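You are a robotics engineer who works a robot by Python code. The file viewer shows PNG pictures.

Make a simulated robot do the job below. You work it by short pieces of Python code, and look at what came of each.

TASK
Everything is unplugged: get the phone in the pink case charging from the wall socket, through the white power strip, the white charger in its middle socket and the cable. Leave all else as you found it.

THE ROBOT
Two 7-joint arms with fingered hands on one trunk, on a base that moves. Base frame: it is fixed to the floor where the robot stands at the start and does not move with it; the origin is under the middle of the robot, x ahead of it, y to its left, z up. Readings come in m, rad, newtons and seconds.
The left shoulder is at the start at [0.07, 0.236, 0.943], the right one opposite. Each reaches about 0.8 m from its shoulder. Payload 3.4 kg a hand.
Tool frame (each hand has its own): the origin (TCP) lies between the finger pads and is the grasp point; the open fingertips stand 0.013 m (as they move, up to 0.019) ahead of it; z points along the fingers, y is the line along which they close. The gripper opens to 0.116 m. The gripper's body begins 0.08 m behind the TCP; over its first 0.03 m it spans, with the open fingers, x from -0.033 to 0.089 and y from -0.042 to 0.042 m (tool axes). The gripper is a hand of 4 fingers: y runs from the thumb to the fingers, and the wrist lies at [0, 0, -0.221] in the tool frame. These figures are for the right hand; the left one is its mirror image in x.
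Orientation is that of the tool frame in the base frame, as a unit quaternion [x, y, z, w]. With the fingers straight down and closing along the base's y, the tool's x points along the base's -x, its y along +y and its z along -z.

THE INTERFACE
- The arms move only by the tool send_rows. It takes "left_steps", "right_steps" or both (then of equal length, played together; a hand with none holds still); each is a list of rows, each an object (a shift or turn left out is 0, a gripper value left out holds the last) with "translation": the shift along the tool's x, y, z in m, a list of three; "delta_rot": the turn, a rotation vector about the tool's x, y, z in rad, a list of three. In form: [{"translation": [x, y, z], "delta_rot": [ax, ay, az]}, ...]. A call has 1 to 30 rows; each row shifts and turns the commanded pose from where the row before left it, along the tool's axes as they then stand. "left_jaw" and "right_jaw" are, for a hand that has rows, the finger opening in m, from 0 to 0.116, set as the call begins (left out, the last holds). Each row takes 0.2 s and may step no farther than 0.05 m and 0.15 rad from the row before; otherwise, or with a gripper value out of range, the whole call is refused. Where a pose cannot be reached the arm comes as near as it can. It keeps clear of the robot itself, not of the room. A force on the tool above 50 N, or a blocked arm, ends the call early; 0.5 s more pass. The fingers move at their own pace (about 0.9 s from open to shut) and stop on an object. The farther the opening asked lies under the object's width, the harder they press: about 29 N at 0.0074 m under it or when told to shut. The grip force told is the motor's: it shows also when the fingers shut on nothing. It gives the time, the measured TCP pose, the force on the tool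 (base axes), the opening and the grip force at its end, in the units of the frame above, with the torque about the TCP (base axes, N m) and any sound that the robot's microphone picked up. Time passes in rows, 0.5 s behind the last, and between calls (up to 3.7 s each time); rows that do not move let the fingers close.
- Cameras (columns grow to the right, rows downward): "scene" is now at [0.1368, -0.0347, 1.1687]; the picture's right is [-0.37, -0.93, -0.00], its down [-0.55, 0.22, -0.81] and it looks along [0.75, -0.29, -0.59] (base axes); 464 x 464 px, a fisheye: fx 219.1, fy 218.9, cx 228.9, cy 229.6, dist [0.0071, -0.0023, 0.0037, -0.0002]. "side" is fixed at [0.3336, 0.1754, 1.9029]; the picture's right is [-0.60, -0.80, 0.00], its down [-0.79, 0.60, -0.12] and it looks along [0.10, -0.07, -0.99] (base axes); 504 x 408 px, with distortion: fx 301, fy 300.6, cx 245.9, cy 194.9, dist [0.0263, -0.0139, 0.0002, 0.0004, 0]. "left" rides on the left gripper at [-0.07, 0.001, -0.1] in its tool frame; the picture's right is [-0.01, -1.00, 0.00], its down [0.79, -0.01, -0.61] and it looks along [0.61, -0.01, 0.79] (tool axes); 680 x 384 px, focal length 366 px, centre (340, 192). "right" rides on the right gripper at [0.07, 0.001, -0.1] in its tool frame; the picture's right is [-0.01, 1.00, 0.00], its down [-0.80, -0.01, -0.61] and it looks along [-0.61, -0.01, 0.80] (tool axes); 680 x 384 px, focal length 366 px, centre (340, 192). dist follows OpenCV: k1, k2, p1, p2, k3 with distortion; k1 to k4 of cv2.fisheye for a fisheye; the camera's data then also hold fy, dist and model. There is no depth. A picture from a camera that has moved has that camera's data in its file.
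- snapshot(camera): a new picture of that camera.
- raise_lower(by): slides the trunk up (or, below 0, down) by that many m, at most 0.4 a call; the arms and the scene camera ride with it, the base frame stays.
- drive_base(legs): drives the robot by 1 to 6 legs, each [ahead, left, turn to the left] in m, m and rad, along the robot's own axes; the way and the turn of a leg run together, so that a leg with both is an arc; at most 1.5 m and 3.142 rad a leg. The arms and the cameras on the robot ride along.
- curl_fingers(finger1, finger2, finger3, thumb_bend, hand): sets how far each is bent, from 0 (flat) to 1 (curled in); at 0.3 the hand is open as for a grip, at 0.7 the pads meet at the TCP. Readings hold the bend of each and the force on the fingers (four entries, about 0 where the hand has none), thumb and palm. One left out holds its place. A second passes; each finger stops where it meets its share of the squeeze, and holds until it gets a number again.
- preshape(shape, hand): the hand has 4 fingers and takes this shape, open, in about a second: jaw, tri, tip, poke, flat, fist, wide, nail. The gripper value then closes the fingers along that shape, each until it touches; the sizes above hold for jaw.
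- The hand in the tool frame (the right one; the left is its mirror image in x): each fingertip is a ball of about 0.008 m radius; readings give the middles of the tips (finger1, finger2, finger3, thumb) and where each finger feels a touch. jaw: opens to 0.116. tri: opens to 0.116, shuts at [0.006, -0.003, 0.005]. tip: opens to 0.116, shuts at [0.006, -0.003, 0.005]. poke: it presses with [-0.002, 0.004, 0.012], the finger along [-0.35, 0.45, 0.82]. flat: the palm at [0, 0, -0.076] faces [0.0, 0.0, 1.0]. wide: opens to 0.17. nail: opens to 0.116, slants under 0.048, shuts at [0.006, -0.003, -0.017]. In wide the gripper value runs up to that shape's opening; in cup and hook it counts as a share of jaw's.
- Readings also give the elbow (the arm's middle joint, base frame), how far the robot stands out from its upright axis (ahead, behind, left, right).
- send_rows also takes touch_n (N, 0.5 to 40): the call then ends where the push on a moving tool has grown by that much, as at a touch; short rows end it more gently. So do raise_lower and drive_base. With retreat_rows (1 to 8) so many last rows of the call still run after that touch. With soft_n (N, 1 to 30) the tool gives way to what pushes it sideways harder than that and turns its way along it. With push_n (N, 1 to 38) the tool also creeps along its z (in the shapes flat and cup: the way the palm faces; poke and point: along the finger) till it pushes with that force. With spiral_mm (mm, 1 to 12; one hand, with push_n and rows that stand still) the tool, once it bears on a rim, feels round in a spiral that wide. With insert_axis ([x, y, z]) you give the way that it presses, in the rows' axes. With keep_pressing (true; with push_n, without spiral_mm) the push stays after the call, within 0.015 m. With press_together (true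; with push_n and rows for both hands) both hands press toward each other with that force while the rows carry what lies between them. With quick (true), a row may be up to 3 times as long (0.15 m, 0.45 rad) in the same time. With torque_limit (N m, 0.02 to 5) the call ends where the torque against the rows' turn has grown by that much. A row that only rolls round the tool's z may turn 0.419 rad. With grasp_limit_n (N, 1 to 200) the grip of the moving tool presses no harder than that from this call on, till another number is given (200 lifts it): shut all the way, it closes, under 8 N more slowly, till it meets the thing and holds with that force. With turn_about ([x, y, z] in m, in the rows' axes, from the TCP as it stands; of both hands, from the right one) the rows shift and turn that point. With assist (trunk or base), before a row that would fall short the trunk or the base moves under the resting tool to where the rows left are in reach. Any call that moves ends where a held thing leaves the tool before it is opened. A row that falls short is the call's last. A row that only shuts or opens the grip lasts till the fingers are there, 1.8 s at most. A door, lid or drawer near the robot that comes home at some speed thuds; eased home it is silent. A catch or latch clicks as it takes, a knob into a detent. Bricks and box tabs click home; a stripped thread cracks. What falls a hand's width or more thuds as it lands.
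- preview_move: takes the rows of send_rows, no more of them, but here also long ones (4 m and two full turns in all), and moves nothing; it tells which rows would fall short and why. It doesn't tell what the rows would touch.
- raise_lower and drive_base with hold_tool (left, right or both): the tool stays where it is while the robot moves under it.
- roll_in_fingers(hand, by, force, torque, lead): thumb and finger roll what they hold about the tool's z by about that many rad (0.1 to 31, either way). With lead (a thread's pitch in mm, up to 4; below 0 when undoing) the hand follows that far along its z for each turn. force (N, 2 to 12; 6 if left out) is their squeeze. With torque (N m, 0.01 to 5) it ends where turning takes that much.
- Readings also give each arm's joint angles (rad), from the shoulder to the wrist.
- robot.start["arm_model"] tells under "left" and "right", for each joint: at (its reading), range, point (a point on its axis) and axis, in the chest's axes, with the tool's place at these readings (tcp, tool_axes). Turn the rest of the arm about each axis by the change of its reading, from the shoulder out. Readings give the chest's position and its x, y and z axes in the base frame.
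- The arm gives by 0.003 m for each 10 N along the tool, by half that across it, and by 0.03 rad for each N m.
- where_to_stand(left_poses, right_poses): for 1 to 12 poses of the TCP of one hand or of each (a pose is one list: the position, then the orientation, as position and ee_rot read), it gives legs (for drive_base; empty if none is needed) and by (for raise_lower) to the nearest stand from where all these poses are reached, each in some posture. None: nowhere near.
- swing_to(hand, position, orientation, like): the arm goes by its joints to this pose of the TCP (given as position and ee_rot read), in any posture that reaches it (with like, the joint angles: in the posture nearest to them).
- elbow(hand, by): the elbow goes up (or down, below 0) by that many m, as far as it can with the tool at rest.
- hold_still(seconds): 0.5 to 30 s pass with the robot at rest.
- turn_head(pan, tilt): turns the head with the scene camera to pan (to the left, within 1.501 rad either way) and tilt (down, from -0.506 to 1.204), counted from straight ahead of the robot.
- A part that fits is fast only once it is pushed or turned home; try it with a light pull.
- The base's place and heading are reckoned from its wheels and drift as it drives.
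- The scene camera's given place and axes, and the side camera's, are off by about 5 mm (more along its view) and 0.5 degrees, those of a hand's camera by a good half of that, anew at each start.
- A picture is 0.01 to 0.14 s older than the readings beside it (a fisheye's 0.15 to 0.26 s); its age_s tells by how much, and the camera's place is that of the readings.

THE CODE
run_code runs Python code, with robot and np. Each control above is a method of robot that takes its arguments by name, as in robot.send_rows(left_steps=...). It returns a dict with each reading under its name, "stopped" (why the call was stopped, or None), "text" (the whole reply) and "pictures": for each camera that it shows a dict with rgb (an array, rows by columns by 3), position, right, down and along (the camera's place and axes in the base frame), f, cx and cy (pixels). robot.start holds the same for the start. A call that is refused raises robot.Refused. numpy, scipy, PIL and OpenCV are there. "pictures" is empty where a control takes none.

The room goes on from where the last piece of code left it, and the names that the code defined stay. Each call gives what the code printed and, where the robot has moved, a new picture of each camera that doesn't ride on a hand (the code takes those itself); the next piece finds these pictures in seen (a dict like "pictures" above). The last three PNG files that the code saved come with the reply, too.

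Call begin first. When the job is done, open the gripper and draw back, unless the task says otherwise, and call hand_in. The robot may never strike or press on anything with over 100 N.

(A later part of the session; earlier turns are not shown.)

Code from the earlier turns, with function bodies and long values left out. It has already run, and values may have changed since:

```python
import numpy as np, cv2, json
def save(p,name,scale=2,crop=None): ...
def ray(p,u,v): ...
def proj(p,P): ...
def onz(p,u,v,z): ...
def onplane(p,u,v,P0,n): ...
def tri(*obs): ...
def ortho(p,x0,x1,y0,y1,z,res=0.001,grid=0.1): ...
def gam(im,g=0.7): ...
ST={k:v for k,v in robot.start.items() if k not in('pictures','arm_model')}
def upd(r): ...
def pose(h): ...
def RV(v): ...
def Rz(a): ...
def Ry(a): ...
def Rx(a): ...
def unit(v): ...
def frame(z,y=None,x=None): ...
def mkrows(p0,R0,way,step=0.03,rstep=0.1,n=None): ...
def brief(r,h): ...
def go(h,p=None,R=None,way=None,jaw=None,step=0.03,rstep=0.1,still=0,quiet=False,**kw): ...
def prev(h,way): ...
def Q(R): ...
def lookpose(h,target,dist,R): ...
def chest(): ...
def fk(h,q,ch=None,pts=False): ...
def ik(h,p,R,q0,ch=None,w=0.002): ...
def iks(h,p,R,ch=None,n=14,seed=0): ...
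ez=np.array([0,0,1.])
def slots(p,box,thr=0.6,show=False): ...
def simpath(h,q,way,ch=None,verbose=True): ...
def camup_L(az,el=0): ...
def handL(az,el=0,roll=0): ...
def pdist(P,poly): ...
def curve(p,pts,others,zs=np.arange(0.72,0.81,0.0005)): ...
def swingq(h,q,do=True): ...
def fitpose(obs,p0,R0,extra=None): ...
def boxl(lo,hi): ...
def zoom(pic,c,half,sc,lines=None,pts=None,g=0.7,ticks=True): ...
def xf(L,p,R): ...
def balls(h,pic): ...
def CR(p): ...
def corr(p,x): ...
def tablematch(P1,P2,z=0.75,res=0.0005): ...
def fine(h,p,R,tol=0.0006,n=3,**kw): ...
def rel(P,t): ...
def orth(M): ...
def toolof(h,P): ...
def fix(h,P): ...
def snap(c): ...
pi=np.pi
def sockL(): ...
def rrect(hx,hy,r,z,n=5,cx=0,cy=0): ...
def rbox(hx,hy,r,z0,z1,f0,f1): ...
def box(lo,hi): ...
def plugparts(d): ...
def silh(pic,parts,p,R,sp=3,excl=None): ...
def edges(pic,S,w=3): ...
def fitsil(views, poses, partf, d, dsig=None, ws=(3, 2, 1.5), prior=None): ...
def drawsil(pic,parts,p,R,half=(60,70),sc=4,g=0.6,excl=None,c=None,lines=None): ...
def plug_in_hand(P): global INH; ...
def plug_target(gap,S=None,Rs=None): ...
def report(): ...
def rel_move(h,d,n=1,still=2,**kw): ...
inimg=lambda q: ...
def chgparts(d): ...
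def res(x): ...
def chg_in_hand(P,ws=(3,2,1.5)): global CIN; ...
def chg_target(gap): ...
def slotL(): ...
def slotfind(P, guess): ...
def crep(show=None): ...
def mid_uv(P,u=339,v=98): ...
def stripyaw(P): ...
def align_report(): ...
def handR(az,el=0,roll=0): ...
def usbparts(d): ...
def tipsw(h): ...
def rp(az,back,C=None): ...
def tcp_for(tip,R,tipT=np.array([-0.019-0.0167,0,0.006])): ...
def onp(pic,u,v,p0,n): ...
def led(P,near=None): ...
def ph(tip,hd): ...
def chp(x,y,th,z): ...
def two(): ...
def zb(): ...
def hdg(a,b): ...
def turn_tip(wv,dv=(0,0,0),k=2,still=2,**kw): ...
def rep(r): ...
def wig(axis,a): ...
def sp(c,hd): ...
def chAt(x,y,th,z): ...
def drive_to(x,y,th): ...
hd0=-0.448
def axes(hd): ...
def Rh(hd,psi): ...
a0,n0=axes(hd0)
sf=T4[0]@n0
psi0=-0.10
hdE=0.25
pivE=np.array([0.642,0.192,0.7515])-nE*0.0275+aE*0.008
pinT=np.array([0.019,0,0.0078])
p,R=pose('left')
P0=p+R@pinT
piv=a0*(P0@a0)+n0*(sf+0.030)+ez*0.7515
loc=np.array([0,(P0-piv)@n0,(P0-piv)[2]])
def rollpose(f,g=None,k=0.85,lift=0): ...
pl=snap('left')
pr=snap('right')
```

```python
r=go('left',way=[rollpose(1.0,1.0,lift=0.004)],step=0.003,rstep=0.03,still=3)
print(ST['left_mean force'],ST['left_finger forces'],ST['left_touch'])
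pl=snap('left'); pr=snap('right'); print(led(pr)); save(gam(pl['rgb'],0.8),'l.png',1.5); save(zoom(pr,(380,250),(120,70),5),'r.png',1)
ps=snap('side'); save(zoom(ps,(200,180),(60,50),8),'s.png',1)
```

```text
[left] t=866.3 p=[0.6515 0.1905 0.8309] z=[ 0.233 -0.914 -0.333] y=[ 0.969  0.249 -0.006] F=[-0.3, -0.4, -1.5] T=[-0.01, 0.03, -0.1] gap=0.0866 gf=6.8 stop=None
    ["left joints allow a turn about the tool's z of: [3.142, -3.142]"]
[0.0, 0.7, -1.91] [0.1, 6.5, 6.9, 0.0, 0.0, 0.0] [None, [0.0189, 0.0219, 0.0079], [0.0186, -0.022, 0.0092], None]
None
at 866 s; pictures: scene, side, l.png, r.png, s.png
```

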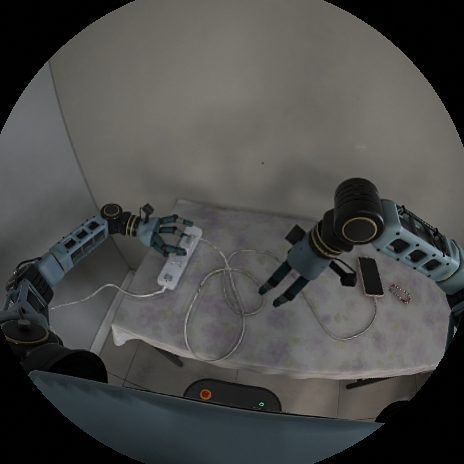

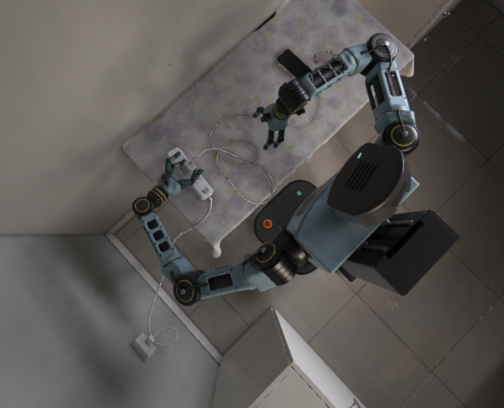

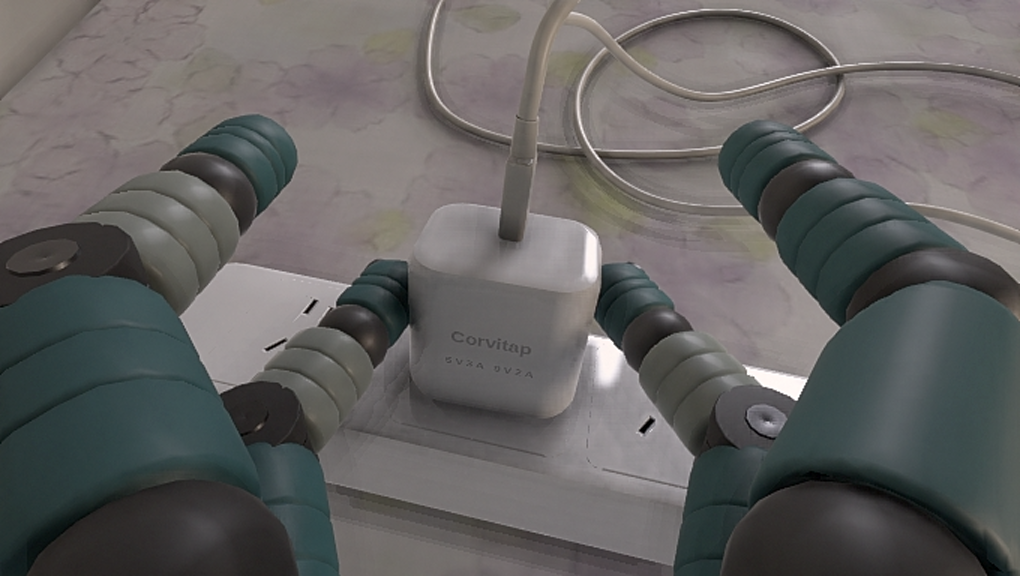

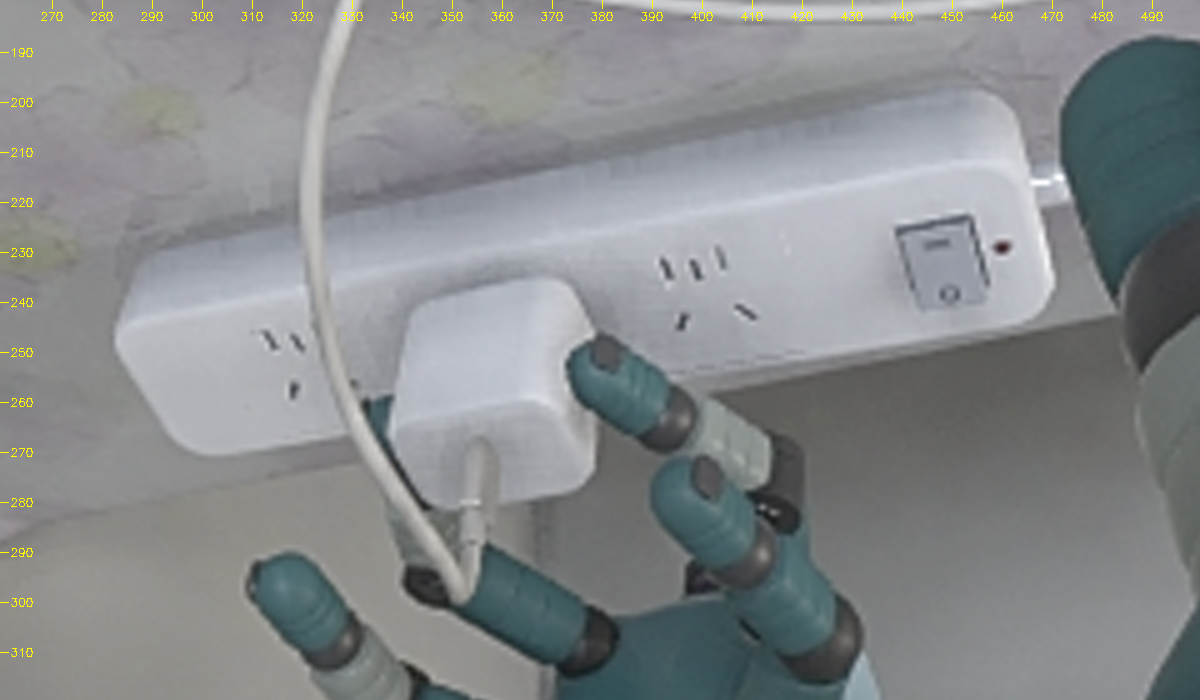

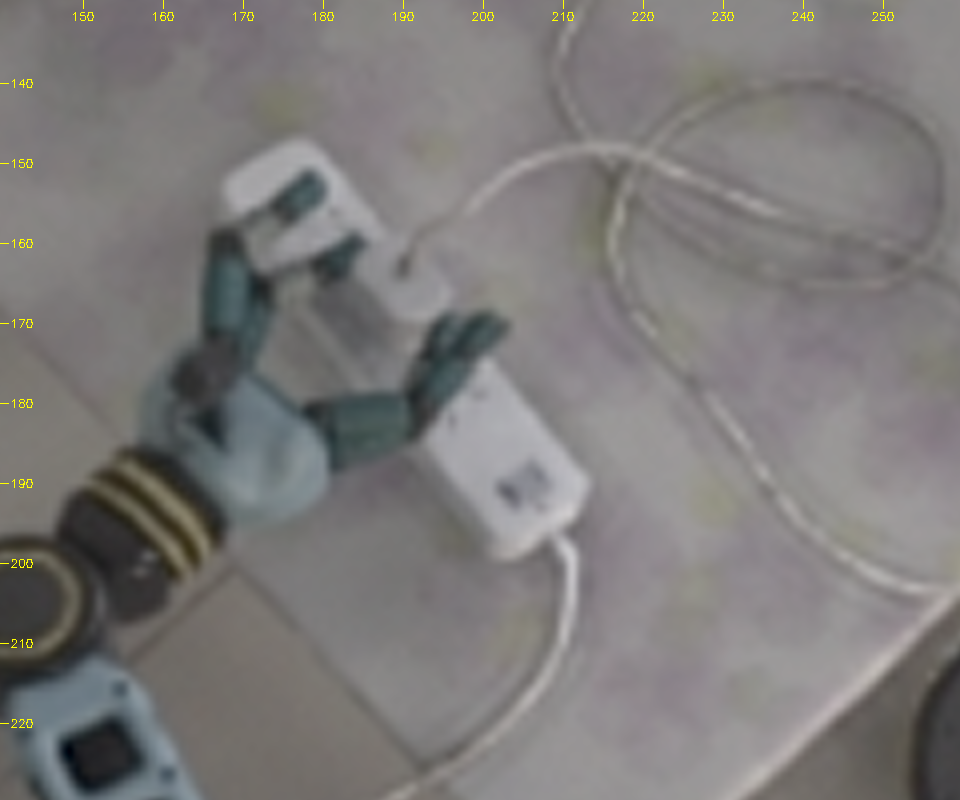

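```python
A=tri((pl,207.3,204.7),(pr,313.5,247.5));B=tri((pl,184,229.3),(pr,318.5,257.7));C=tri((pl,430.7,283.3),(pr,396.3,243.7))
print(A,B,C)
ax_=unit(B[0]-C[0]);w=B[0]-A[0];w-=ax_*(w@ax_);print(ax_,np.arctan2(ax_[1],ax_[0]),w,np.arcsin(unit(w)[2]))
U1=tri((pl,511/1.5,240/1.5),(pr,356,267));U2=tri((pl,527/1.5,118/1.5),(pr,353.5,287));print(U1,U2,unit(U2[0]-U1[0]))
print(ST['left_torque'])
r=upd(robot.hold_still(seconds=1.5));print(ST['left_mean force'],ST['left_torque'])
pl2=snap('left');save(np.hstack([zoom(pl,(340,190),(90,110),3),zoom(pl2,(340,190),(90,110),3)]),'l.png',1)
```

```text
(array([0.7099, 0.192 , 0.7818]), [0.0008, 0.0008]) (array([0.7102, 0.2086, 0.7883]), [0.0009, 0.0009]) (array([0.609 , 0.2049, 0.7883]), [0.0002, 0.0002])
[ 0.9993  0.0362 -0.0001] 0.03624873760419331 [-0.0006  0.0165  0.0065] 0.3757388910145145
(array([0.6516, 0.1807, 0.8207]), [0.0003, 0.0003]) (array([0.6515, 0.1691, 0.8477]), [0.0005, 0.0005]) [-0.0055 -0.3954  0.9185]
[-0.01, 0.03, -0.1]
[-0.52, 0.77, -1.71] [-0.02, 0.06, -0.1]
at 868 s; pictures: scene, side, l.png
```

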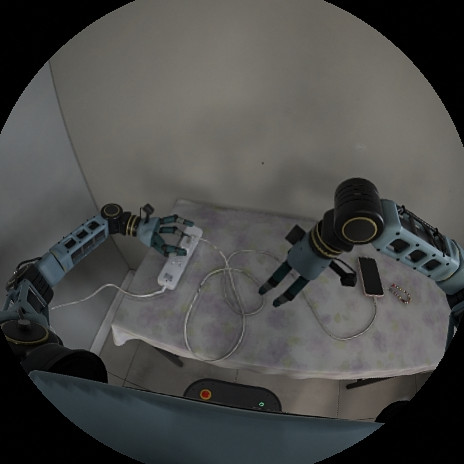

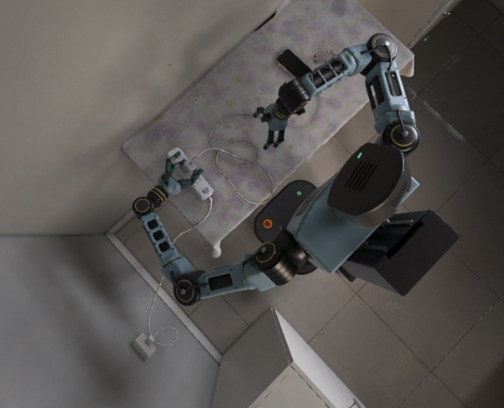

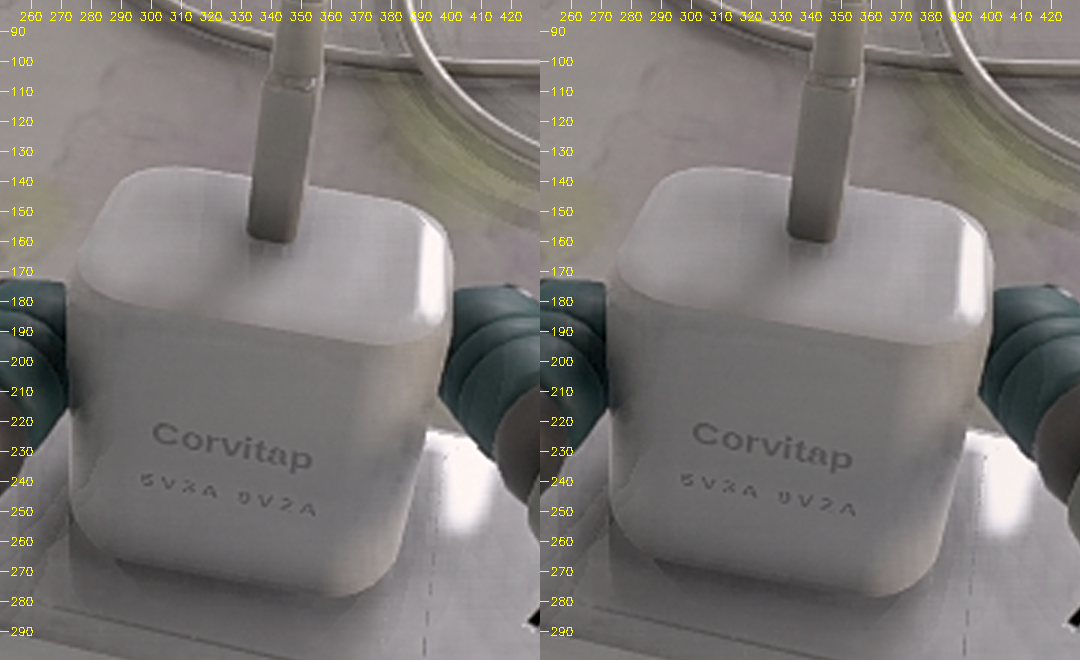

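```python
p,R=pose('left');P=p+R@pinT;print(P)
a1,n1=axes(0.036)
pv=P-RV(a1*0.39)@(n1*loc[1]*0+n1*0.0242+ez*0.0553);print('pivot',pv)
def rp2(t,dz=0,k=0.6):
    Pt=pv+RV(-a1*0.39*t)@(P-pv)+ez*dz;Rt=RV(-a1*0.39*t*k)@R;return Pt-Rt@pinT,Rt
way=[rp2(0,-0.0012)]+[rp2(t,-0.0012) for t in (0.2,0.4,0.6)]
simpath('left',ST['left_joint angles'],way+[rp2(1)])
r=go('left',way=way,step=0.002,rstep=0.03,still=3)
print(ST['left_mean force'],ST['left_finger forces'],ST['left_touch'])
pl=snap('left'); pr=snap('right'); save(gam(pl['rgb'],0.8),'l.png',1.5); save(zoom(pr,(380,250),(120,70),5),'r.png',1)
```

```text
[0.6504 0.1893 0.8099]
pivot [0.6504 0.188  0.7495]
[ 0.61  1.04 -0.78  1.41  2.42 -1.2  -0.03] margin 0.44 err 0.0 elbow [0.3  0.4  0.96]
[ 0.58  1.01 -0.73  1.36  2.45 -1.24 -0.06] margin 0.42 err 0.0 elbow [0.3  0.39 0.95]
[ 0.55  0.98 -0.69  1.31  2.46 -1.29 -0.08] margin 0.4 err 0.0 elbow [0.3  0.39 0.94]
[ 0.53  0.95 -0.65  1.26  2.48 -1.34 -0.1 ] margin 0.38 err 0.0 elbow [0.3  0.38 0.94]
[ 0.52  0.89 -0.61  1.14  2.51 -1.43 -0.14] margin 0.35 err 0.0 elbow [0.31 0.37 0.93]
[left] t=870.4 p=[0.6515 0.2084 0.8285] z=[ 0.238 -0.951 -0.197] y=[ 0.968  0.248 -0.032] F=[0.6, 1.4, 2.9] T=[-0.02, 0.02, -0.05] gap=0.0866 gf=7.0 stop=None
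    ["left joints allow a turn about the tool's z of: [2.967, -3.316]"]
[0.33, 1.09, 1.57] [0.0, 6.7, 6.2, 0.1, 0.1, 0.1] [None, [0.0197, 0.0213, 0.0072], [0.0181, -0.0209, 0.0095], None]
at 870 s; pictures: scene, side, l.png, r.png
```

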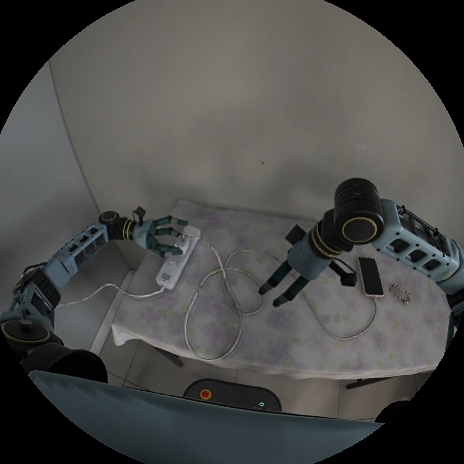

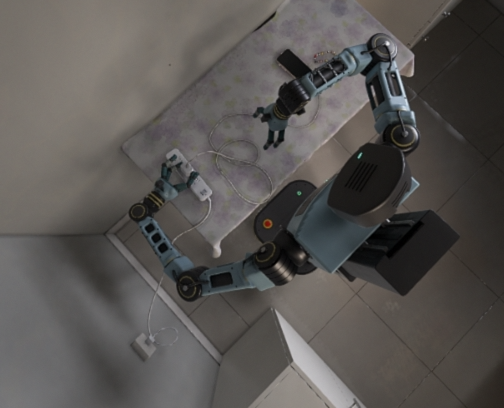

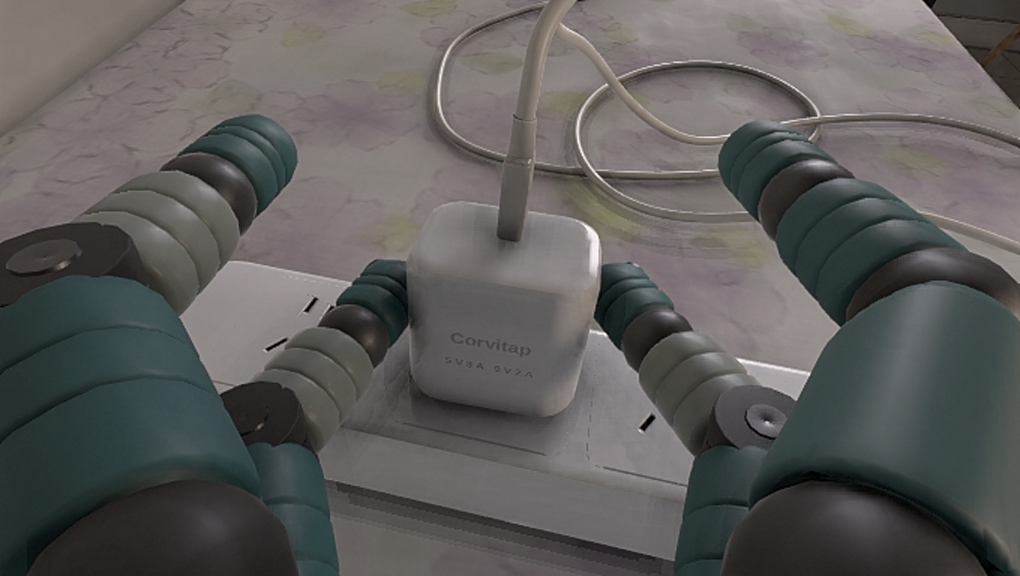

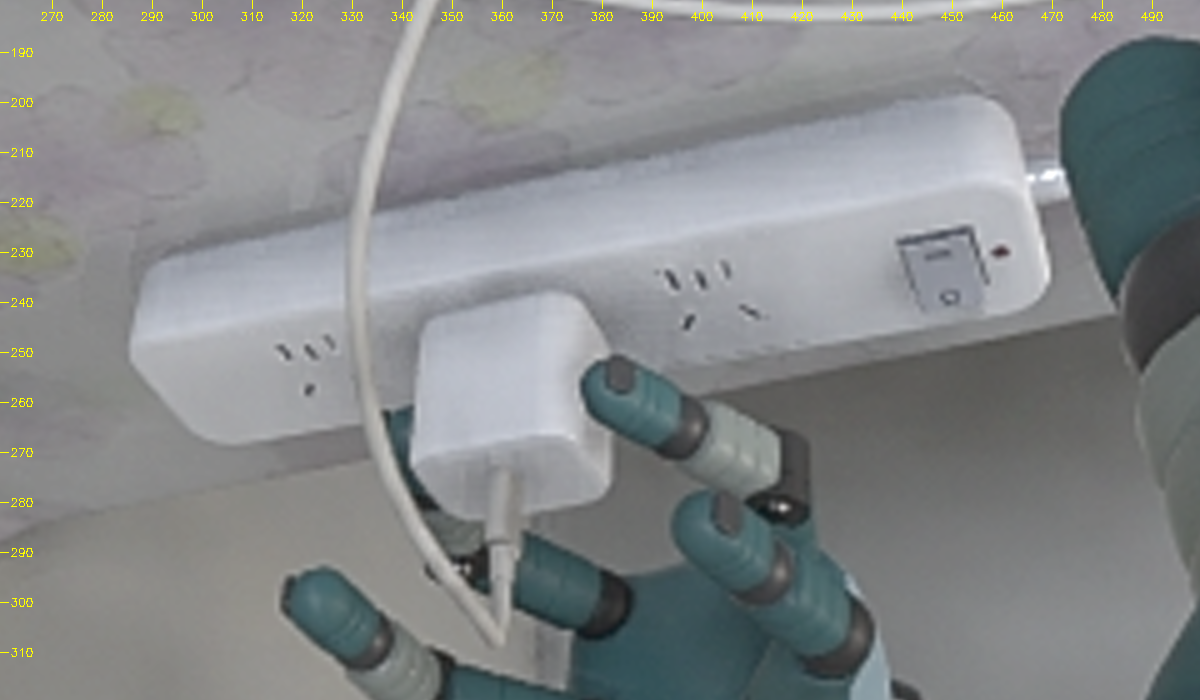

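```python
p,R=pose('left');P=p+R@pinT
A=tri((pl,207.3,203),(pr,316.5,249.8));B=tri((pl,184,229.3),(pr,321.5,257.5));C=tri((pl,430.7,282),(pr,397.3,243.8))
ax_=unit(B[0]-C[0]);w=B[0]-A[0];w-=ax_*(w@ax_);tl=np.arcsin(unit(w)[2]);print(A,B,C,np.arctan2(ax_[1],ax_[0]),tl)
tl=0.25
pv=P-RV(a1*tl)@(n1*0.0242+ez*0.0553);print('pivot',pv)
def rp2(t,dz=0,k=0.75):
    Pt=pv+RV(-a1*tl*t)@(P-pv)+ez*dz;Rt=RV(-a1*tl*t*k)@R;return Pt-Rt@pinT,Rt
r=go('left',way=[rp2(t,-0.0005) for t in (0.25,0.5,0.75,1)],step=0.002,rstep=0.03,still=3)
print(ST['left_mean force'],ST['left_finger forces'],ST['left_touch'])
pl=snap('left'); pr=snap('right'); save(gam(pl['rgb'],0.8),'l.png',1.5); save(zoom(pr,(380,250),(120,70),5),'r.png',1)
```

```text
(array([0.71  , 0.2005, 0.7816]), [0.0015, 0.0015]) (array([0.7105, 0.2178, 0.7845]), [0.0016, 0.0016]) (array([0.6096, 0.213 , 0.7844]), [0.0007, 0.0007]) 0.04712932861251728 0.16646217074504852
pivot [0.6516 0.1915 0.7485]
[left] t=873.5 p=[0.6496 0.2252 0.823 ] z=[ 0.237 -0.971 -0.015] y=[ 0.969  0.237 -0.068] F=[2.0, -0.1, 4.1] T=[-0.01, -0.06, 0.0] gap=0.0866 gf=6.0 stop=None
    ["left joints allow a turn about the tool's z of: [2.967, -3.316]"]
[1.31, -0.73, 4.09] [0.0, 6.8, 5.5, 0.0, 0.0, 0.0] [None, [0.0192, 0.023, 0.008], [0.0177, -0.0209, 0.0085], None]
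at 874 s; pictures: scene, side, l.png, r.png
```

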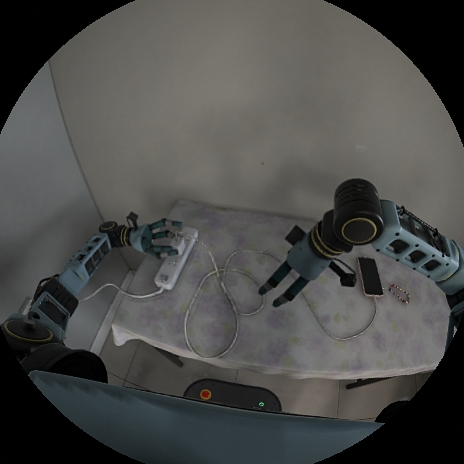

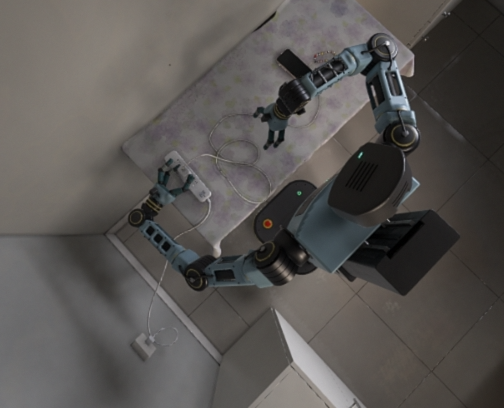

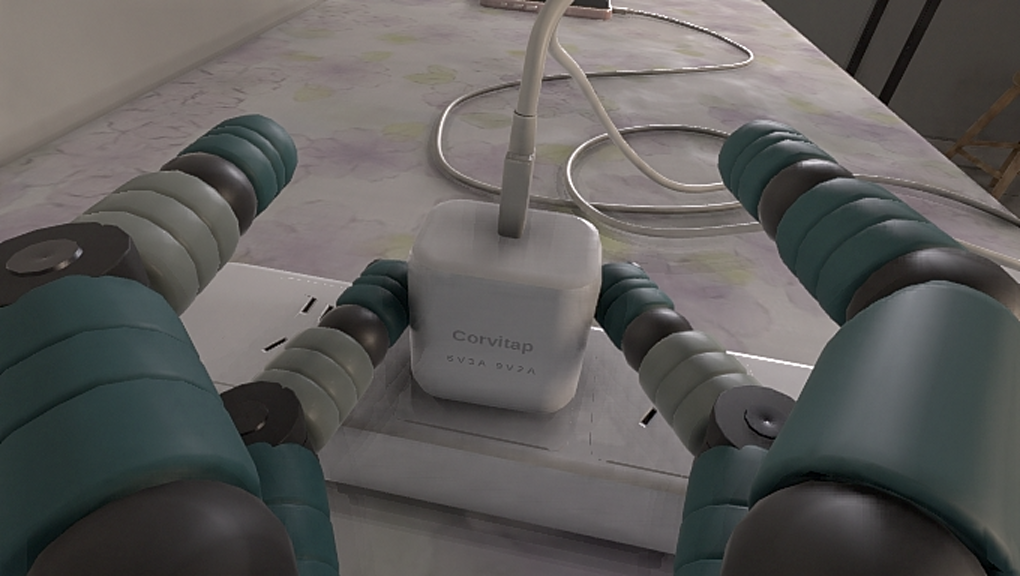

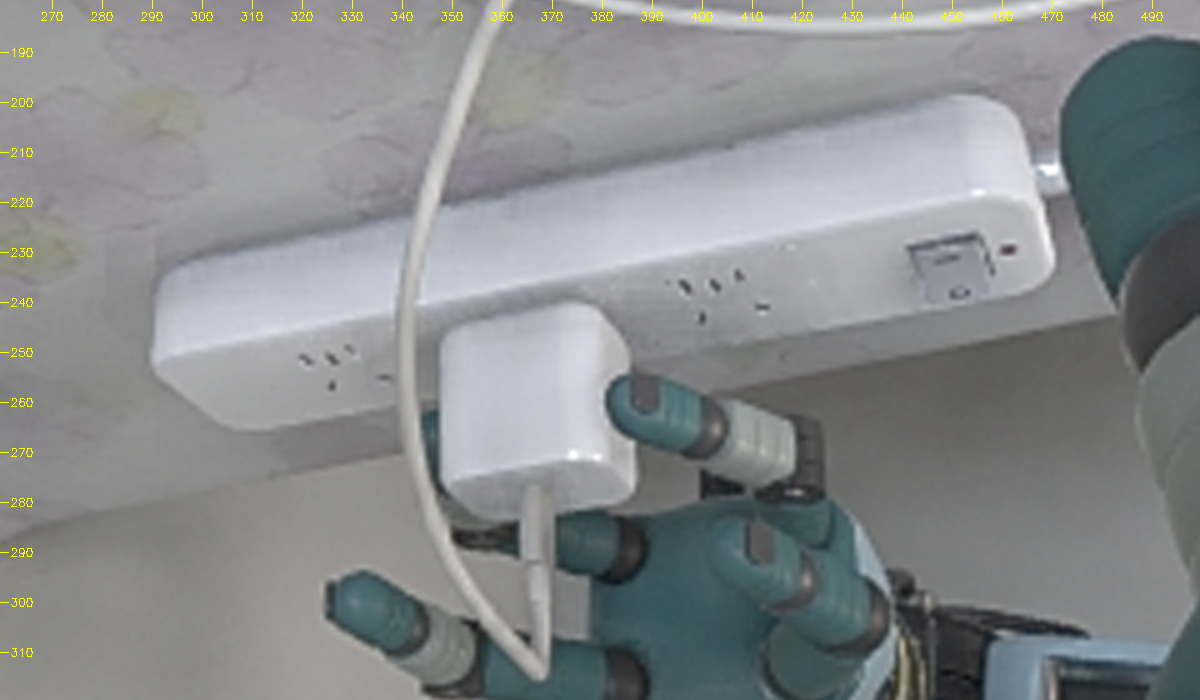

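```python
A=tri((pl,206,203),(pr,321,251.3));B=tri((pl,182.5,229.3),(pr,326,256.7));C=tri((pl,432,278),(pr,400,243))
ax_=unit(B[0]-C[0]);w=B[0]-A[0];w-=ax_*(w@ax_);tl=np.arcsin(unit(w)[2]);print(A,B,C,np.arctan2(ax_[1],ax_[0]),tl)
r=rel_move('left',[0,-0.0005,0.0008],1,3);print(ST['left_mean force'])
ims=[zoom(snap('right'),(380,250),(120,70),2.5,ticks=False)]
r=upd(robot.curl_fingers(hand='left',finger2=0.48,finger3=0.48));brief(r,'left');print(ST['left_finger forces'],ST['left_bend'])
for i in range(3):
    ims.append(zoom(snap('right'),(380,250),(120,70),2.5,ticks=False)); r=upd(robot.hold_still(seconds=1.0))
save(np.vstack([np.hstack(ims[:2]),np.hstack(ims[2:])]),'r.png',1)
pl=snap('left'); save(gam(pl['rgb'],0.8),'l.png',1.5)
```

```text
(array([0.7098, 0.2108, 0.7784]), [0.0013, 0.0013]) (array([0.7103, 0.2286, 0.7781]), [0.0015, 0.0015]) (array([0.6085, 0.2221, 0.7787]), [0.0, 0.0]) 0.06297634256040145 -0.013650703737977067
[left] t=874.4 p=[0.6495 0.2254 0.8234] z=[ 0.235 -0.972 -0.019] y=[ 0.969  0.236 -0.069] F=[0.5, -0.4, 2.7] T=[0.02, 0.0, -0.04] gap=0.0866 gf=5.5 stop=None
    ["left joints allow a turn about the tool's z of: [2.967, -3.316]"]
[0.75, -0.47, 2.14]
[left] t=875.8 p=[0.6503 0.2261 0.824 ] z=[ 0.238 -0.971 -0.021] y=[ 0.969  0.239 -0.07 ] F=[0.4, -0.4, -0.7] T=[-0.01, -0.01, 0.01] gap=0.0866 gf=0.0 stop=None
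[0.0, 0.1, 0.0, 0.1, 0.1, 0.1] [0.41, 0.48, 0.48, 0.41]
at 879 s; pictures: scene, side, r.png, l.png
```

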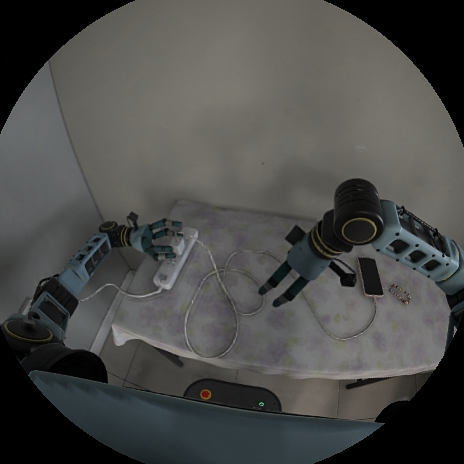

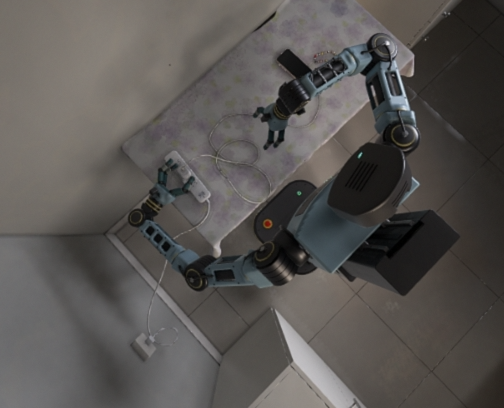

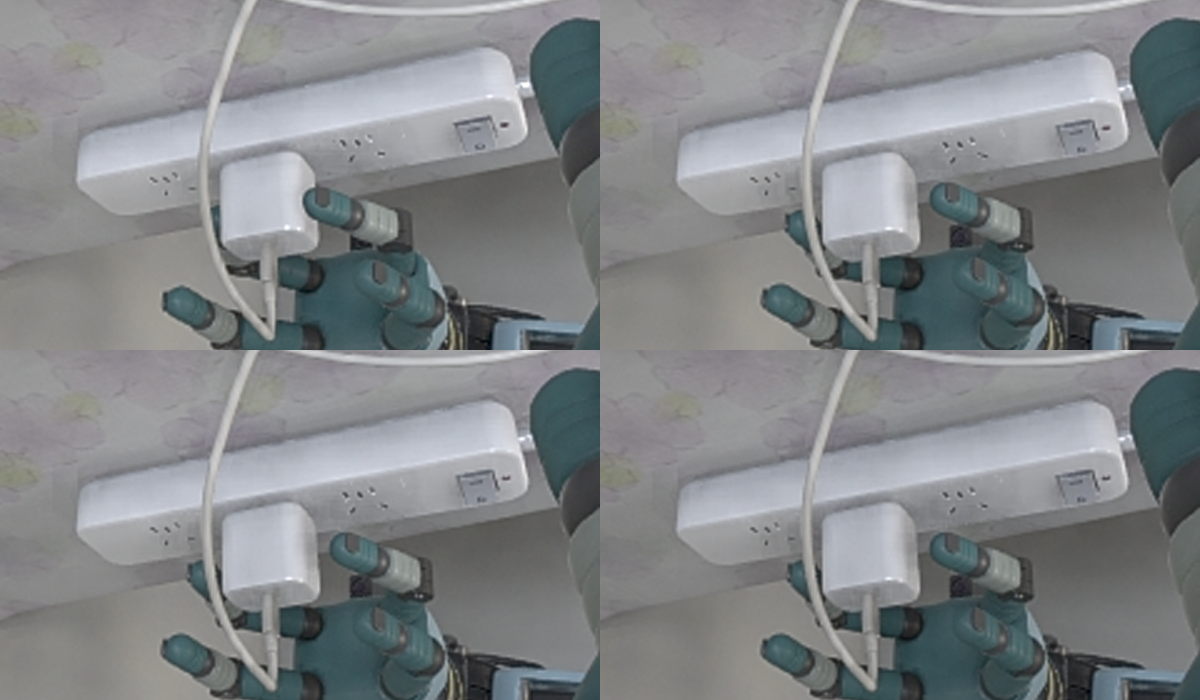

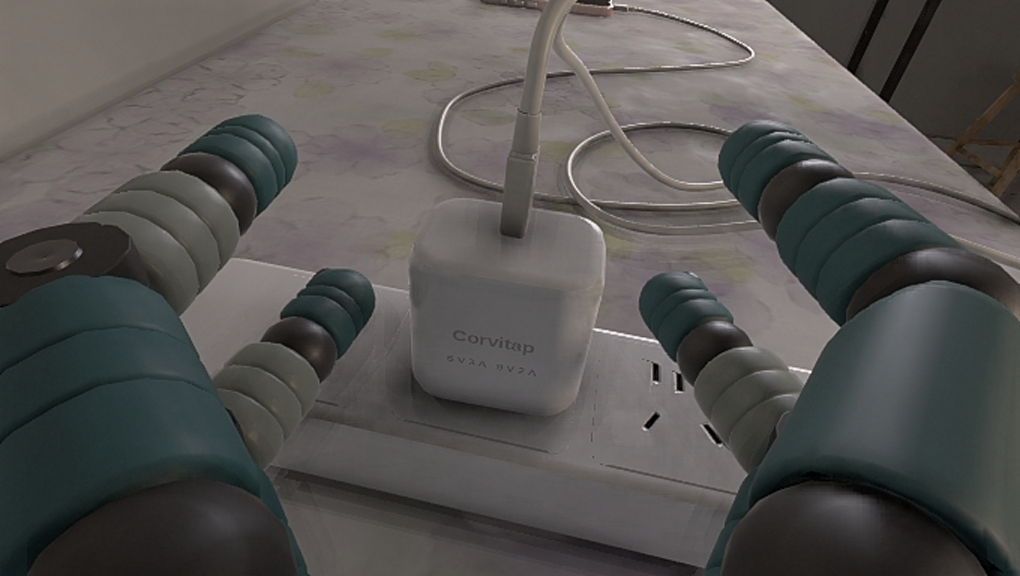

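```python
r=upd(robot.curl_fingers(hand='left',finger2=0.38,finger3=0.38))
p,R=pose('left')
way=[(p+np.array([-0.004,0.03,0.008]),R),(p+np.array([-0.015,0.06,0.05]),Rh(0.25,1.25))]
simpath('left',ST['left_joint angles'],way)
r=go('left',way=way,step=0.012,rstep=0.06,still=1)
def lamp(P,c=None,h=12):
    im=P['rgb'].astype(float);red=im[...,0]-0.5*(im[...,1]+im[...,2])
    if c is None: c=(461,230)
    u0,v0=int(c[0]),int(c[1]);w=red[v0-h:v0+h,u0-h:u0+h];w=np.clip(w-0.4*w.max(),0,None)
    vv,uu=np.mgrid[v0-h:v0+h,u0-h:u0+h];u,v=(uu*w).sum()/w.sum(),(vv*w).sum()/w.sum()
    return np.array([u,v]).round(2),onz(P,u,v,0.779).round(4),P['rgb'][int(round(v)),int(round(u))]
for i in range(5):
    pr=snap('right');print(ST['time_s'],lamp(pr)); r=upd(robot.hold_still(seconds=3))
pl=snap('left'); save(gam(pl['rgb'],0.8),'l.png',1.5); save(gam(pr['rgb'],0.8),'r.png',1.5)
```

```text
[ 0.55  0.81 -0.49  0.92  2.48 -1.64 -0.16] margin 0.37 err 0.0001 elbow [0.32 0.36 0.92]
[ 0.54  1.03 -0.43  1.2   2.33 -1.55 -0.  ] margin 0.37 err 0.0001 elbow [0.29 0.4  0.96]
[left] t=881.9 p=[0.6349 0.2857 0.8736] z=[ 0.24 -0.92 -0.31] y=[0.967 0.253 0.   ] F=[-0.4, -0.2, -0.1] T=[-0.01, -0.02, -0.02] gap=0.0866 gf=0.1 stop=None
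    ["left joints allow a turn about the tool's z of: [3.142, -3.142]"]
881.9 (array([466.69, 227.56]), array([0.5285, 0.2118, 0.779 ]), array([166, 167, 170], dtype=uint8))
884.9 (array([466.09, 226.42]), array([0.5291, 0.2088, 0.779 ]), array([155, 156, 160], dtype=uint8))
887.9 (array([463.14, 229.82]), array([0.5329, 0.2158, 0.779 ]), array([101,  96,  99], dtype=uint8))
890.9 (array([464.77, 229.27]), array([0.531 , 0.2151, 0.779 ]), array([150, 151, 156], dtype=uint8))
893.9 (array([463.86, 229.34]), array([0.532 , 0.2149, 0.779 ]), array([156, 157, 161], dtype=uint8))
at 897 s; pictures: scene, side, l.png, r.png
```

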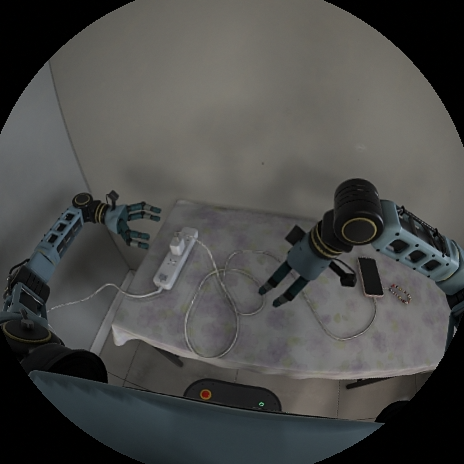

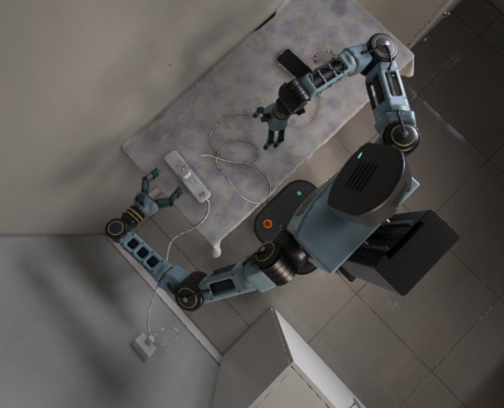

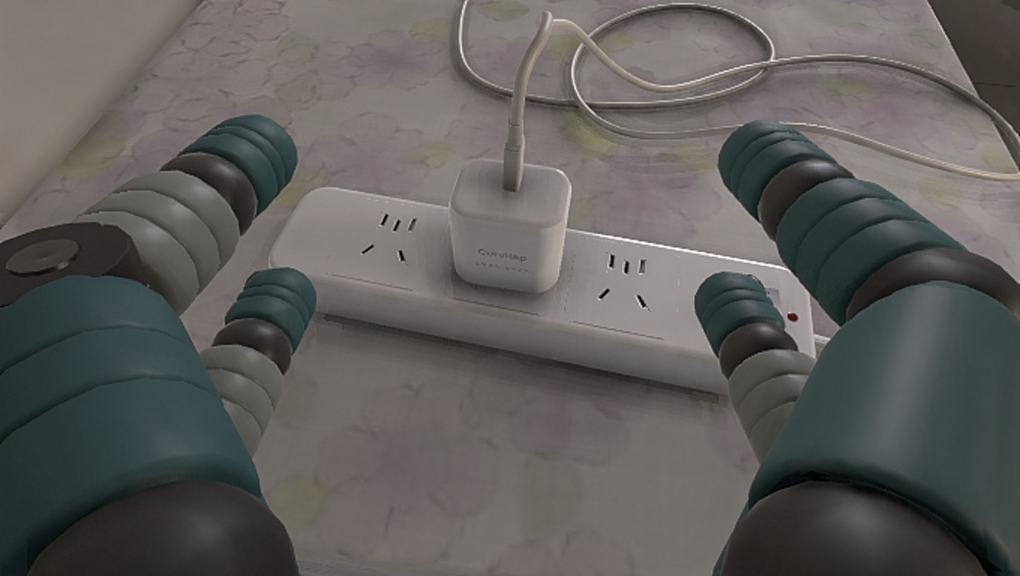

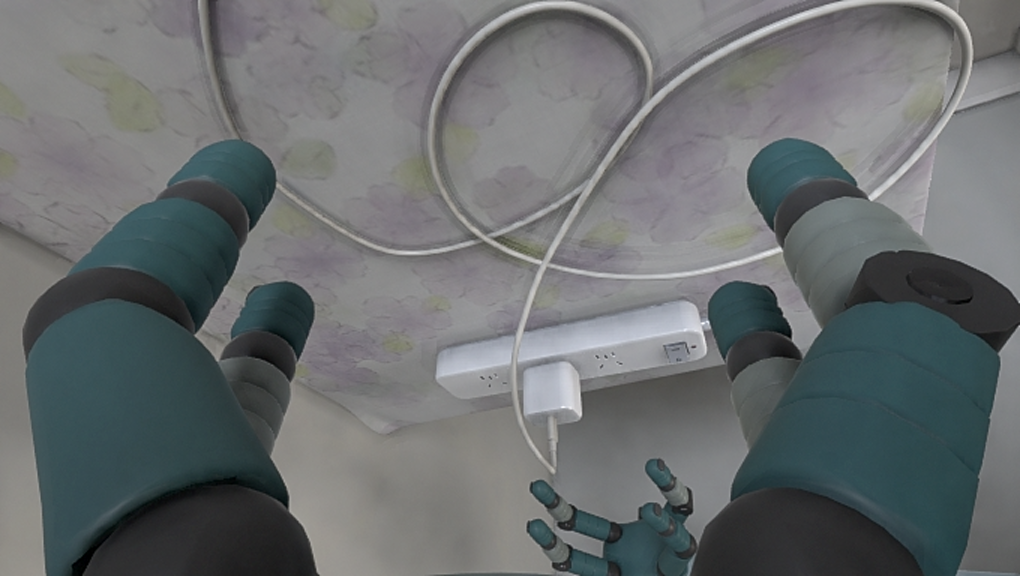

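```python
pl=snap('left');print(ST['time_s'],lamp(pl,(528,211)))
p,R=pose('right')
Rp=Rz(-0.95)@R
way=[(np.array([0.57,-0.15,0.93]),Rz(-0.4)@R),(np.array([0.60,-0.33,0.90]),Rp)]
ps=snap('side');print(onz(ps,293,64,0.76),onz(ps,325,57,0.755))
simpath('right',ST['right_joint angles'],way);prev('right',way)
```

```text
896.9 (array([528.51, 211.  ]), array([0.5337, 0.2145, 0.779 ]), array([56, 12, 11], dtype=uint8))
[ 0.7559 -0.3773  0.76  ] [ 0.7036 -0.5011  0.755 ]
[ 1.43  0.93 -1.19  2.35  1.5  -1.58 -0.89] margin 0.17 err 0.0 elbow [ 0.48 -0.49  1.06]
[ 1.24  1.57 -1.12  2.4   1.47 -1.42 -0.88] margin 0.08 err 0.0 elbow [ 0.34 -0.58  1.08]
5 every row is in reach
right fingertips at the last pose, as now bent (base frame): [[0.568, -0.279, 0.891], [0.603, -0.269, 0.901], [0.634, -0.381, 0.901], [0.599, -0.391, 0.89]]
at 897 s; pictures: scene, side
```

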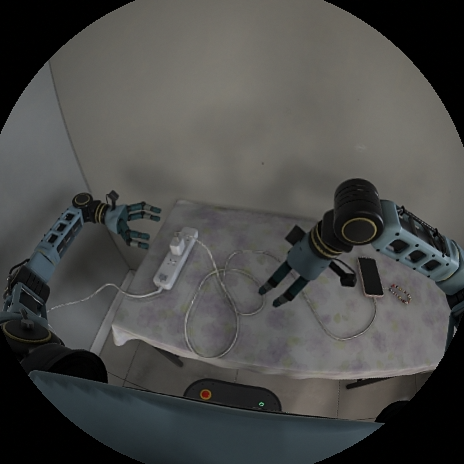

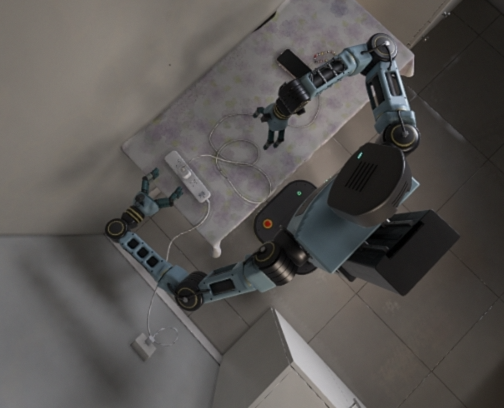

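```python
way=[(np.array([0.60,-0.18,0.92]),Rz(-0.5)@R),(np.array([0.67,-0.385,0.84]),Rz(-1.05)@R)]
simpath('right',ST['right_joint angles'],way)
r=go('right',way=way,still=2)
pr=snap('right'); save(gam(pr['rgb'],0.7),'r.png',1.8)
pl=snap('left');print(ST['time_s'],lamp(pl,(528,211)))
```

```text
[ 1.38  1.02 -1.18  2.3   1.46 -1.56 -0.93] margin 0.22 err 0.0 elbow [ 0.47 -0.51  1.06]
[ 1.09  1.49 -1.17  2.1   1.34 -1.27 -0.99] margin 0.21 err 0.0 elbow [ 0.36 -0.57  1.07]
[right] t=900.5 p=[ 0.6712 -0.387   0.8405] z=[ 0.297  0.05  -0.954] y=[-0.173  0.985 -0.003] F=[0.2, 0.1, -0.7] T=[-0.03, 0.01, -0.02] gap=0.1004 gf=0.0 stop=None
    ["right joints allow a turn about the tool's z of: [3.84, -1.92]"]
900.5 (array([528.34, 212.12]), array([0.5338, 0.2143, 0.779 ]), array([58, 12, 10], dtype=uint8))
at 901 s; pictures: scene, side, r.png
```

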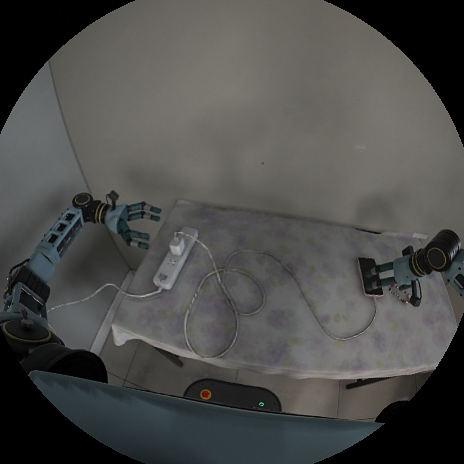

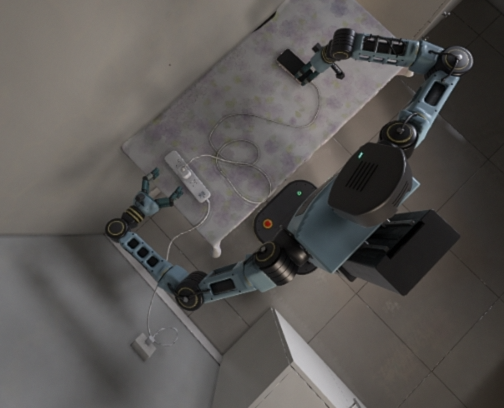

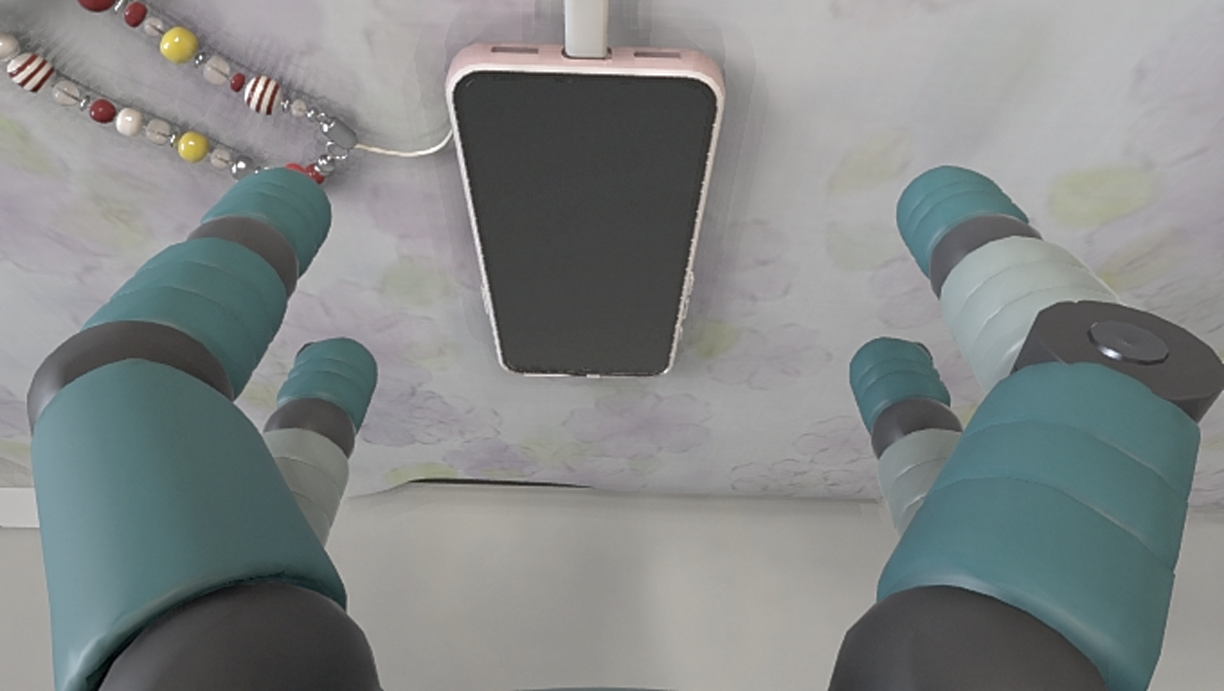

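```python
print({k:v for k,v in ST.items() if 'sound' in k.lower() or 'hear' in k.lower() or 'mic' in k.lower()})
p,R=pose('right')
r=go('right',p+np.array([-0.035,-0.006,-0.03]),R,still=2)
pr=snap('right'); save(zoom(pr,(330,110),(90,70),6),'r.png',1)
r=upd(robot.turn_head(pan=-0.8,tilt=0.5)); robot.hold_still(seconds=0.5); sc=snap('scene')
save(gam(sc['rgb'],0.7),'sc.png',2.5)
```

```text
{'heard': 'click'}
[right] t=901.6 p=[ 0.6361 -0.3912  0.8112] z=[ 0.297  0.05  -0.954] y=[-0.173  0.985 -0.003] F=[-0.3, 0.2, 0.5] T=[0.0, -0.02, -0.02] gap=0.1004 gf=0.0 stop=None
    ["right joints allow a turn about the tool's z of: [3.84, -1.92]"]
at 904 s; pictures: scene, side, r.png, sc.png
```

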